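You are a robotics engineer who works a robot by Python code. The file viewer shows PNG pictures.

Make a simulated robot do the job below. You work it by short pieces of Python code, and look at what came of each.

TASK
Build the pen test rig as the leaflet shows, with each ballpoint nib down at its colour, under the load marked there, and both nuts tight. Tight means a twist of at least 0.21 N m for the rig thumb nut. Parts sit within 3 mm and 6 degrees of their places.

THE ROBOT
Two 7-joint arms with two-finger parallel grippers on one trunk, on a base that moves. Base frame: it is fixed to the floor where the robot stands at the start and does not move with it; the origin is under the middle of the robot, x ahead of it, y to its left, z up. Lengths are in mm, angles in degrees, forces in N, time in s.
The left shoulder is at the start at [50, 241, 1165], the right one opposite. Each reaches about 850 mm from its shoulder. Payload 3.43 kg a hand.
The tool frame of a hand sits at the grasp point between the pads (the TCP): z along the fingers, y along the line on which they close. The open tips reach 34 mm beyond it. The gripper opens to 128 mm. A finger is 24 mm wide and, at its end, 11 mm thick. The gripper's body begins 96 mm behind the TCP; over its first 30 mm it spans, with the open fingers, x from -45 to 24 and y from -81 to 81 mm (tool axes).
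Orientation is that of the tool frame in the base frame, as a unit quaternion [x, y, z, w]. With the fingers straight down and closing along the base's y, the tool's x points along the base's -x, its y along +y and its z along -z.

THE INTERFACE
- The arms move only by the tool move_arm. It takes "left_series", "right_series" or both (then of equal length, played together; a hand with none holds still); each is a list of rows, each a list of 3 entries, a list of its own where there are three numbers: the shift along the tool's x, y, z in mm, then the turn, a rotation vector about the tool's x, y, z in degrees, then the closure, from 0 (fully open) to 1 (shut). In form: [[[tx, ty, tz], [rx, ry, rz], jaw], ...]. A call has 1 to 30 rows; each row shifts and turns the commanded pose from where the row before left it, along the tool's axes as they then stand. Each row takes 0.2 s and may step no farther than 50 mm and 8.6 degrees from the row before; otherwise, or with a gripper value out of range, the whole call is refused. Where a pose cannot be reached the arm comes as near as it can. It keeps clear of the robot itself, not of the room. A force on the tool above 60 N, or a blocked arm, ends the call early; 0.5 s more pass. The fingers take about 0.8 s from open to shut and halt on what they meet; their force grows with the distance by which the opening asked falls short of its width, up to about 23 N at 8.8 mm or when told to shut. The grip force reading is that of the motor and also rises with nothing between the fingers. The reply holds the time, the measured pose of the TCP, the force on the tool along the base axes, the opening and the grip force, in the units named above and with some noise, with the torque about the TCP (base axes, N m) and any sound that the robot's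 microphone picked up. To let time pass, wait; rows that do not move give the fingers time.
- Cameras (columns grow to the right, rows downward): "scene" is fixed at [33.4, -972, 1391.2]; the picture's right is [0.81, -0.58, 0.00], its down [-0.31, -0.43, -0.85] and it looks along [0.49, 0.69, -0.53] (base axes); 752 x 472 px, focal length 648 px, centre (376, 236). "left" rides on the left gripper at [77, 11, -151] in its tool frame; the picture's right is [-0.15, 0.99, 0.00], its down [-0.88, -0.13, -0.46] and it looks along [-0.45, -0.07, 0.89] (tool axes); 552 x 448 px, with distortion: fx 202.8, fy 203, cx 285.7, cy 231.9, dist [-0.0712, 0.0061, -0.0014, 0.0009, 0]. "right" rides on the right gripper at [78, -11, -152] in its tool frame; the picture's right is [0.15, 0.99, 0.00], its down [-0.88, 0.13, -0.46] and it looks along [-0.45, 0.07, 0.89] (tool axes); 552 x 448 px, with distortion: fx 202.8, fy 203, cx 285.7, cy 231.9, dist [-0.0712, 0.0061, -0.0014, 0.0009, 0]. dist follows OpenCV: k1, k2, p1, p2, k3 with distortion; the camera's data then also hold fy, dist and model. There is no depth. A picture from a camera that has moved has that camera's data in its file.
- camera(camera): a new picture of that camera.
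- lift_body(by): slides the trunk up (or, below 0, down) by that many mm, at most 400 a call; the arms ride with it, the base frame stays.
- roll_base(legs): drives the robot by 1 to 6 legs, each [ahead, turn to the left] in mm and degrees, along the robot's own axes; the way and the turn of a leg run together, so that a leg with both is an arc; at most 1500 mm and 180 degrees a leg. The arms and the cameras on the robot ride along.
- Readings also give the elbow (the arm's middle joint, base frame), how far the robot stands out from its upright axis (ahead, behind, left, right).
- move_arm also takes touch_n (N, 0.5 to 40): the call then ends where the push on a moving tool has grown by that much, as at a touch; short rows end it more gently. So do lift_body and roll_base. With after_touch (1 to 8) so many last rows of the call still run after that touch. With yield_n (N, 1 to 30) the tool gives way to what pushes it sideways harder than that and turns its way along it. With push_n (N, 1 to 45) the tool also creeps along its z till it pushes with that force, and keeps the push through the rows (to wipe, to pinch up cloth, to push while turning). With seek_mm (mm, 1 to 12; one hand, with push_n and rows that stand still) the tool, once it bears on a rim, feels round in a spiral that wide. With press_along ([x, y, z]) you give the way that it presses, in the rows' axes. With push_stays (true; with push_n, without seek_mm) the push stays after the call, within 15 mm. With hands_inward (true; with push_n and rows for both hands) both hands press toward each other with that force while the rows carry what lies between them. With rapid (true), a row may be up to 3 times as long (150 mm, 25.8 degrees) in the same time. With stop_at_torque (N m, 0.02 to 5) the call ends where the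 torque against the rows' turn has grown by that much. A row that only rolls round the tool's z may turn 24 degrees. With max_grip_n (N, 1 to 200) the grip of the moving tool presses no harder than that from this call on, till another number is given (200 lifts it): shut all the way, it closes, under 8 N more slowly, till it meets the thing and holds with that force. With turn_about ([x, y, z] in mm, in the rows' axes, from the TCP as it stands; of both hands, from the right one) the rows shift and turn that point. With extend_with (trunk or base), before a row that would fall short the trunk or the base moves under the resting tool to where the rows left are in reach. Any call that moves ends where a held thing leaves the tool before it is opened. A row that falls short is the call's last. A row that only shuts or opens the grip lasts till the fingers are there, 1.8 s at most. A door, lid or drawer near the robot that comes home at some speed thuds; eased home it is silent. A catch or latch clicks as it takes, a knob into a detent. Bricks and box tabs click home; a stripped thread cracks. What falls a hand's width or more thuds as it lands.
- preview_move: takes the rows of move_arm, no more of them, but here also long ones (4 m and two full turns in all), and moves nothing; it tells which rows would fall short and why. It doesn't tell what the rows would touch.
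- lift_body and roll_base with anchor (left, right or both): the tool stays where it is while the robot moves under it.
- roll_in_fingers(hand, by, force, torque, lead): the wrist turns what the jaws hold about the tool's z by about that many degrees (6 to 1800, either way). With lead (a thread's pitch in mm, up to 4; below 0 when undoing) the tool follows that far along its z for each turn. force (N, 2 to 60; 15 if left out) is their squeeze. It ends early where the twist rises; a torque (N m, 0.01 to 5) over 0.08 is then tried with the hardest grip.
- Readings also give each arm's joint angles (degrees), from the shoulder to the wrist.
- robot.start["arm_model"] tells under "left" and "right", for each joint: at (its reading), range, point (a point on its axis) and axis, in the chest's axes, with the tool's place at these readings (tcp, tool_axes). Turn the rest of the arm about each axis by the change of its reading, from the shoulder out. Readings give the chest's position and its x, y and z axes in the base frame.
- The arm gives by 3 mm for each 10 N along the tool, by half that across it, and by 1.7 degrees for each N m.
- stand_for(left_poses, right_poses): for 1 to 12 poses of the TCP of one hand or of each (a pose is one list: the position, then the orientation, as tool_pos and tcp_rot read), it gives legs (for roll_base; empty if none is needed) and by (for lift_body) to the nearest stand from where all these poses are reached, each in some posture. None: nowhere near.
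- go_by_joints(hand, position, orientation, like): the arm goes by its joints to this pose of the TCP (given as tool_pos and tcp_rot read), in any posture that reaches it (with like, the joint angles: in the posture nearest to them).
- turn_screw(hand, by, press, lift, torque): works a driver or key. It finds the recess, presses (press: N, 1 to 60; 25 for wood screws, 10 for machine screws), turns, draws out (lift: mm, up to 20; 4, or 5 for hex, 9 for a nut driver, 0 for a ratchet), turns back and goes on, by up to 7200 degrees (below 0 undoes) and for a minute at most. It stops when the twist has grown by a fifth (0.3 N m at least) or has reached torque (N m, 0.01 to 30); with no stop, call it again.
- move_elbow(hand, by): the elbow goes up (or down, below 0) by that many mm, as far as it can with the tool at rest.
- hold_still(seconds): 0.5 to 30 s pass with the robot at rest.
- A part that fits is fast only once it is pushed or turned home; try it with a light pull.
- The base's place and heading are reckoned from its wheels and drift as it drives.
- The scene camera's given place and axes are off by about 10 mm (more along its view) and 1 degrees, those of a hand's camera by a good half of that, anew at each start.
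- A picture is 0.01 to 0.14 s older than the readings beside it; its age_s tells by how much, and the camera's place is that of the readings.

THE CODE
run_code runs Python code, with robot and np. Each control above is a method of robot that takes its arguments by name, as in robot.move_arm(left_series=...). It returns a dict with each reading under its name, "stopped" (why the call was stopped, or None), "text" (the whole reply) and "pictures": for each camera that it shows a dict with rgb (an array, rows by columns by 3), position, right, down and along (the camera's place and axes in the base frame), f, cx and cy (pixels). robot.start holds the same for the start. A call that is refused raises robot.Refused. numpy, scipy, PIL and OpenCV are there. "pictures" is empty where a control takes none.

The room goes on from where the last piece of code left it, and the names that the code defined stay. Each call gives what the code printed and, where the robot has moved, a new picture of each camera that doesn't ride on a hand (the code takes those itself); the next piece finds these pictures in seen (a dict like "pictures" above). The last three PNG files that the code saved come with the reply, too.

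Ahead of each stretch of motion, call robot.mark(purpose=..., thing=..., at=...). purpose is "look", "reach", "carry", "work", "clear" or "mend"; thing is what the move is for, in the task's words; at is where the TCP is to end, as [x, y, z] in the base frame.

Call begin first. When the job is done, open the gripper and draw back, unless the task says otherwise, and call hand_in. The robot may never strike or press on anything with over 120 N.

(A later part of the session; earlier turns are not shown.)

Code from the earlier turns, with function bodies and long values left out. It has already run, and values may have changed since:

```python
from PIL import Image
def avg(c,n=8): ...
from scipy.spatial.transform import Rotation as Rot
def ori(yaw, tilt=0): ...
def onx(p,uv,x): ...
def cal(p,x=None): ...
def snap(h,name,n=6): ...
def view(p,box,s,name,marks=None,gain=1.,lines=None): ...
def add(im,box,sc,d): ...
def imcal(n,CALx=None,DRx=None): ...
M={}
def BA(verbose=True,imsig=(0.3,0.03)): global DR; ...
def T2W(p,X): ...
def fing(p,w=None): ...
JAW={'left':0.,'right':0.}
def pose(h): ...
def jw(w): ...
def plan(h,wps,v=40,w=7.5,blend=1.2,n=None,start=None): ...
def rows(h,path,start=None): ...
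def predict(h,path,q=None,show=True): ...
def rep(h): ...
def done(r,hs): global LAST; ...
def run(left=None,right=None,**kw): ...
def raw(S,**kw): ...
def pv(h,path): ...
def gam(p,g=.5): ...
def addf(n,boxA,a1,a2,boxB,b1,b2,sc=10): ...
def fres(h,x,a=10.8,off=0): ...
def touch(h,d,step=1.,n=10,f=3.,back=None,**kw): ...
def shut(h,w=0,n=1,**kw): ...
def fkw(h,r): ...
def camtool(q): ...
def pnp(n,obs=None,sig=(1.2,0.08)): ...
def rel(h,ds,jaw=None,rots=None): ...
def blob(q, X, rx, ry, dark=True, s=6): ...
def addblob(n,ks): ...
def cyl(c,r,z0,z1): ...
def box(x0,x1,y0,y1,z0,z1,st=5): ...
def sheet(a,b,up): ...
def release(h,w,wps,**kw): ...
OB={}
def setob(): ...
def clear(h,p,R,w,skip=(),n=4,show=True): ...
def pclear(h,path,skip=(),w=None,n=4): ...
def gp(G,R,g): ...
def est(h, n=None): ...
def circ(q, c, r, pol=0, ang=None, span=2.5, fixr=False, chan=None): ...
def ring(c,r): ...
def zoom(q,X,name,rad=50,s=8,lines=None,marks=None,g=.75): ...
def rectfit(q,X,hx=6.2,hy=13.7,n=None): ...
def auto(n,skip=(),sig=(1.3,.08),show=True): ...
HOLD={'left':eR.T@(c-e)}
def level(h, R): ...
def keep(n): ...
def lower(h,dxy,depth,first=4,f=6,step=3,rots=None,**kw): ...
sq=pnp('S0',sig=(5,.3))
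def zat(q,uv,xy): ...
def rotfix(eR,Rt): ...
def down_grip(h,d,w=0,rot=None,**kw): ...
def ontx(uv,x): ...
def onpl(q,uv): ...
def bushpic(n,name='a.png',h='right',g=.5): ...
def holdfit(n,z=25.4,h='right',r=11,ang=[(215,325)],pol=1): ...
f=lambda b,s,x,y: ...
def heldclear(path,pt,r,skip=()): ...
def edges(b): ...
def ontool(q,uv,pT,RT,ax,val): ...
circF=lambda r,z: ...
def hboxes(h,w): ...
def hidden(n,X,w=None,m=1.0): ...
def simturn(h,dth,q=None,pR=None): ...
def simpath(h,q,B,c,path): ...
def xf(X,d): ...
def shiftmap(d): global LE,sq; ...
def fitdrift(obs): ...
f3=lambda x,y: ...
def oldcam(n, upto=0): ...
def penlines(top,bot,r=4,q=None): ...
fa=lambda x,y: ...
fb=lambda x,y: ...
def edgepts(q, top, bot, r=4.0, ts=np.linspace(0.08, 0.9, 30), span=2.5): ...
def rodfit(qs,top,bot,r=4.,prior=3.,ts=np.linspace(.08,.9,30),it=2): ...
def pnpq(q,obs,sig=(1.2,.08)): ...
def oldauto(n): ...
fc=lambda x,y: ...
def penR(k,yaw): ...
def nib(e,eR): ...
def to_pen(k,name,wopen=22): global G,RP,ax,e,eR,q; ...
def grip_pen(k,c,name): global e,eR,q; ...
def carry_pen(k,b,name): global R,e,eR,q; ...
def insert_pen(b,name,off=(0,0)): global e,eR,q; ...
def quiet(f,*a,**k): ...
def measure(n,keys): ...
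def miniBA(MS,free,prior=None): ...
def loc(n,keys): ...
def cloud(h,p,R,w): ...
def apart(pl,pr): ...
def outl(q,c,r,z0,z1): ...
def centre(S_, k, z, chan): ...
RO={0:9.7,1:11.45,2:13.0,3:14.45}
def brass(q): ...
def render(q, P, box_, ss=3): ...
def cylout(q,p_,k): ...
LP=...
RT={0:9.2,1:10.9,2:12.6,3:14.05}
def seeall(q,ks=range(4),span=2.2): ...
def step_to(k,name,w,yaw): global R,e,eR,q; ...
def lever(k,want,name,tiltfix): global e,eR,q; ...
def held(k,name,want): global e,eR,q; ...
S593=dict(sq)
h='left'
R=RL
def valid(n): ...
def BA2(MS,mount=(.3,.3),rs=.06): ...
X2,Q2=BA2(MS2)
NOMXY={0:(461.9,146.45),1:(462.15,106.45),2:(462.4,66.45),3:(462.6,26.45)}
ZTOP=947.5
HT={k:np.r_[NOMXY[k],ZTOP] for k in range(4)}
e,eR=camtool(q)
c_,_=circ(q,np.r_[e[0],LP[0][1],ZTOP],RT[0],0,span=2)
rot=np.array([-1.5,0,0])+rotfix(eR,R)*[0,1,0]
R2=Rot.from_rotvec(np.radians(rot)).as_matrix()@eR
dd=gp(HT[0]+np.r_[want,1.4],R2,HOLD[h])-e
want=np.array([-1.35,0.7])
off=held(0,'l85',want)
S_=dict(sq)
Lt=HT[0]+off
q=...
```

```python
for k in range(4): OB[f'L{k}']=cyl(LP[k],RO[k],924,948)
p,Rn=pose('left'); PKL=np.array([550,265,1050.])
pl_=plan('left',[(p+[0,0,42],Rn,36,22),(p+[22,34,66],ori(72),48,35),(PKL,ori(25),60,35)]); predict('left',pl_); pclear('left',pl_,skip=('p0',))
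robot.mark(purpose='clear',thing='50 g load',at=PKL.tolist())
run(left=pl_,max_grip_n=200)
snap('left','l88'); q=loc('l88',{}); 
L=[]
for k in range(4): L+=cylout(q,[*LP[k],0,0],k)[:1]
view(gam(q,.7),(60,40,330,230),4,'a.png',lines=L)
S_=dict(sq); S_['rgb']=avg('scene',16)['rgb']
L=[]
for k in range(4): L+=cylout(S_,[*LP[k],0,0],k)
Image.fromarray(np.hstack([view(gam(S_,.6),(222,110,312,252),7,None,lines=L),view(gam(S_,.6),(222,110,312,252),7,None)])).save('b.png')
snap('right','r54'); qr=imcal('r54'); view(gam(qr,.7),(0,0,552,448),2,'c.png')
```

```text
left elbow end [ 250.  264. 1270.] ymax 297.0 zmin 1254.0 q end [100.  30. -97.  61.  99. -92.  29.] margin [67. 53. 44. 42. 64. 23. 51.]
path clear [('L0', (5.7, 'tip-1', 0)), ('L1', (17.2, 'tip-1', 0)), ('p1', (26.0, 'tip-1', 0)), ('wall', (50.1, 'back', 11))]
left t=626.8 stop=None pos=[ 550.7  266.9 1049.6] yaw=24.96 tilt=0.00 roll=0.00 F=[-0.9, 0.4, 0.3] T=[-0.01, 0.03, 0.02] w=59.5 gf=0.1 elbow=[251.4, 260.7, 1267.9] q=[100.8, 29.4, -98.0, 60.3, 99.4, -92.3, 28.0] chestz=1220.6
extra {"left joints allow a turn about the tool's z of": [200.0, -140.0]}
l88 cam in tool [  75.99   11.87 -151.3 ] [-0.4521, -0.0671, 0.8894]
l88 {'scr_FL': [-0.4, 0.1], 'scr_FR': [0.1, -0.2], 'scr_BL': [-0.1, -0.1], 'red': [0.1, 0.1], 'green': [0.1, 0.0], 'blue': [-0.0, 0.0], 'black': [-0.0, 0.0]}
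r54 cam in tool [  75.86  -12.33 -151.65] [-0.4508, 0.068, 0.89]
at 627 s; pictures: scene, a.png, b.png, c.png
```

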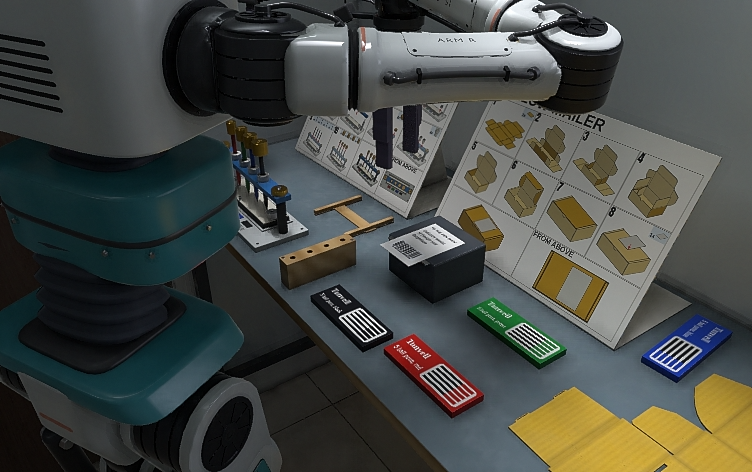

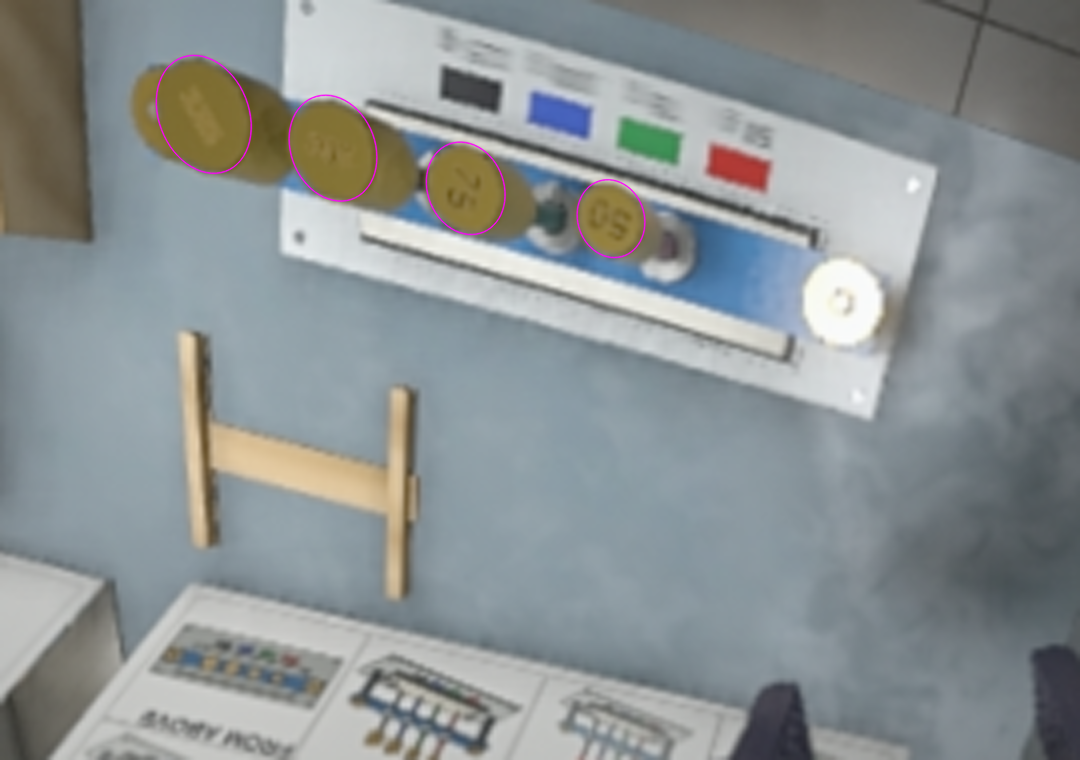

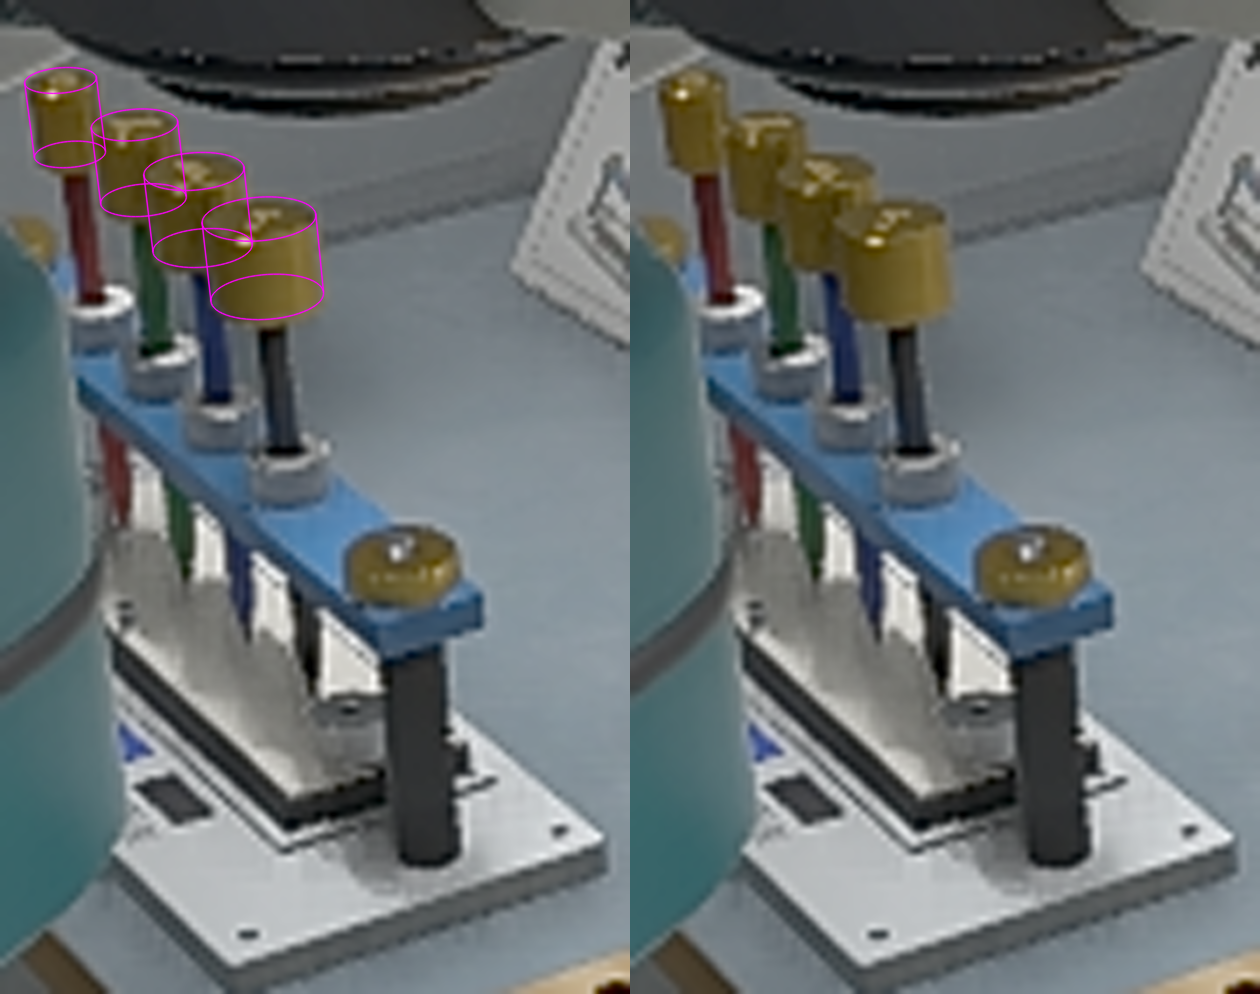

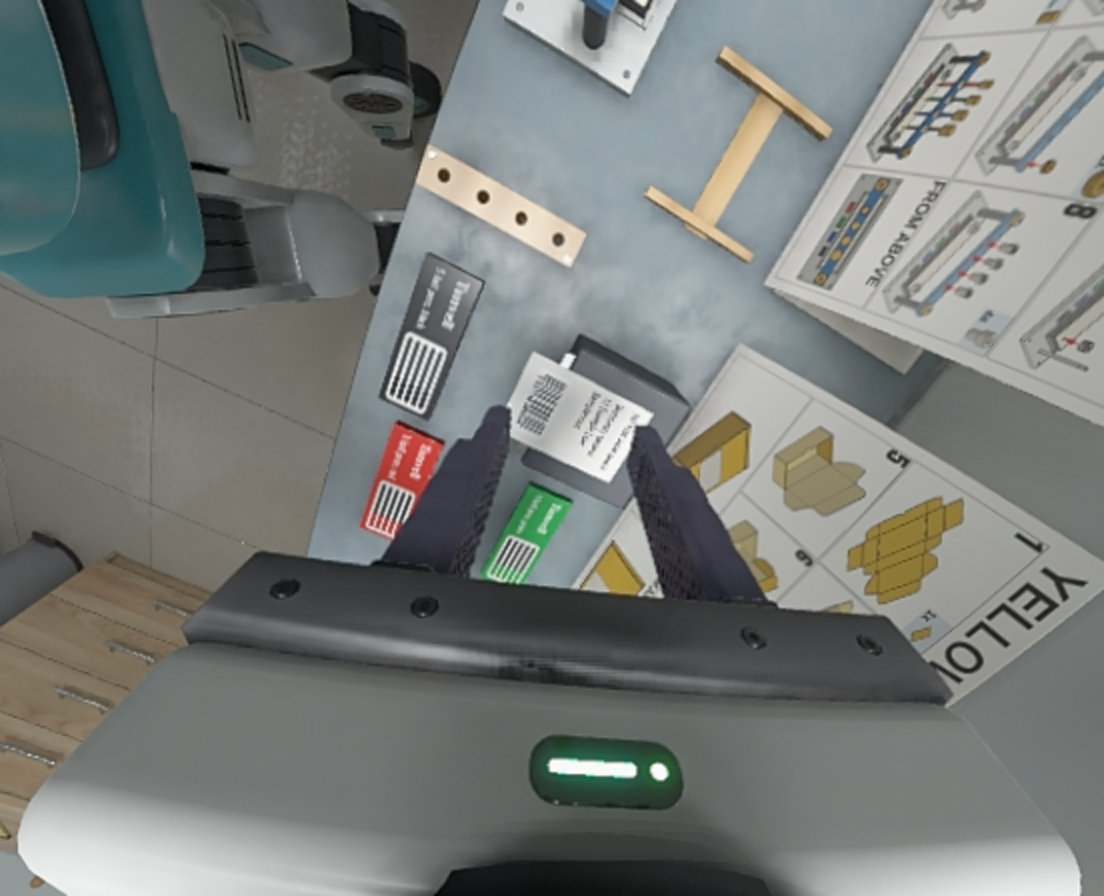

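Request:
hand_in()

```text
Handed in.
```

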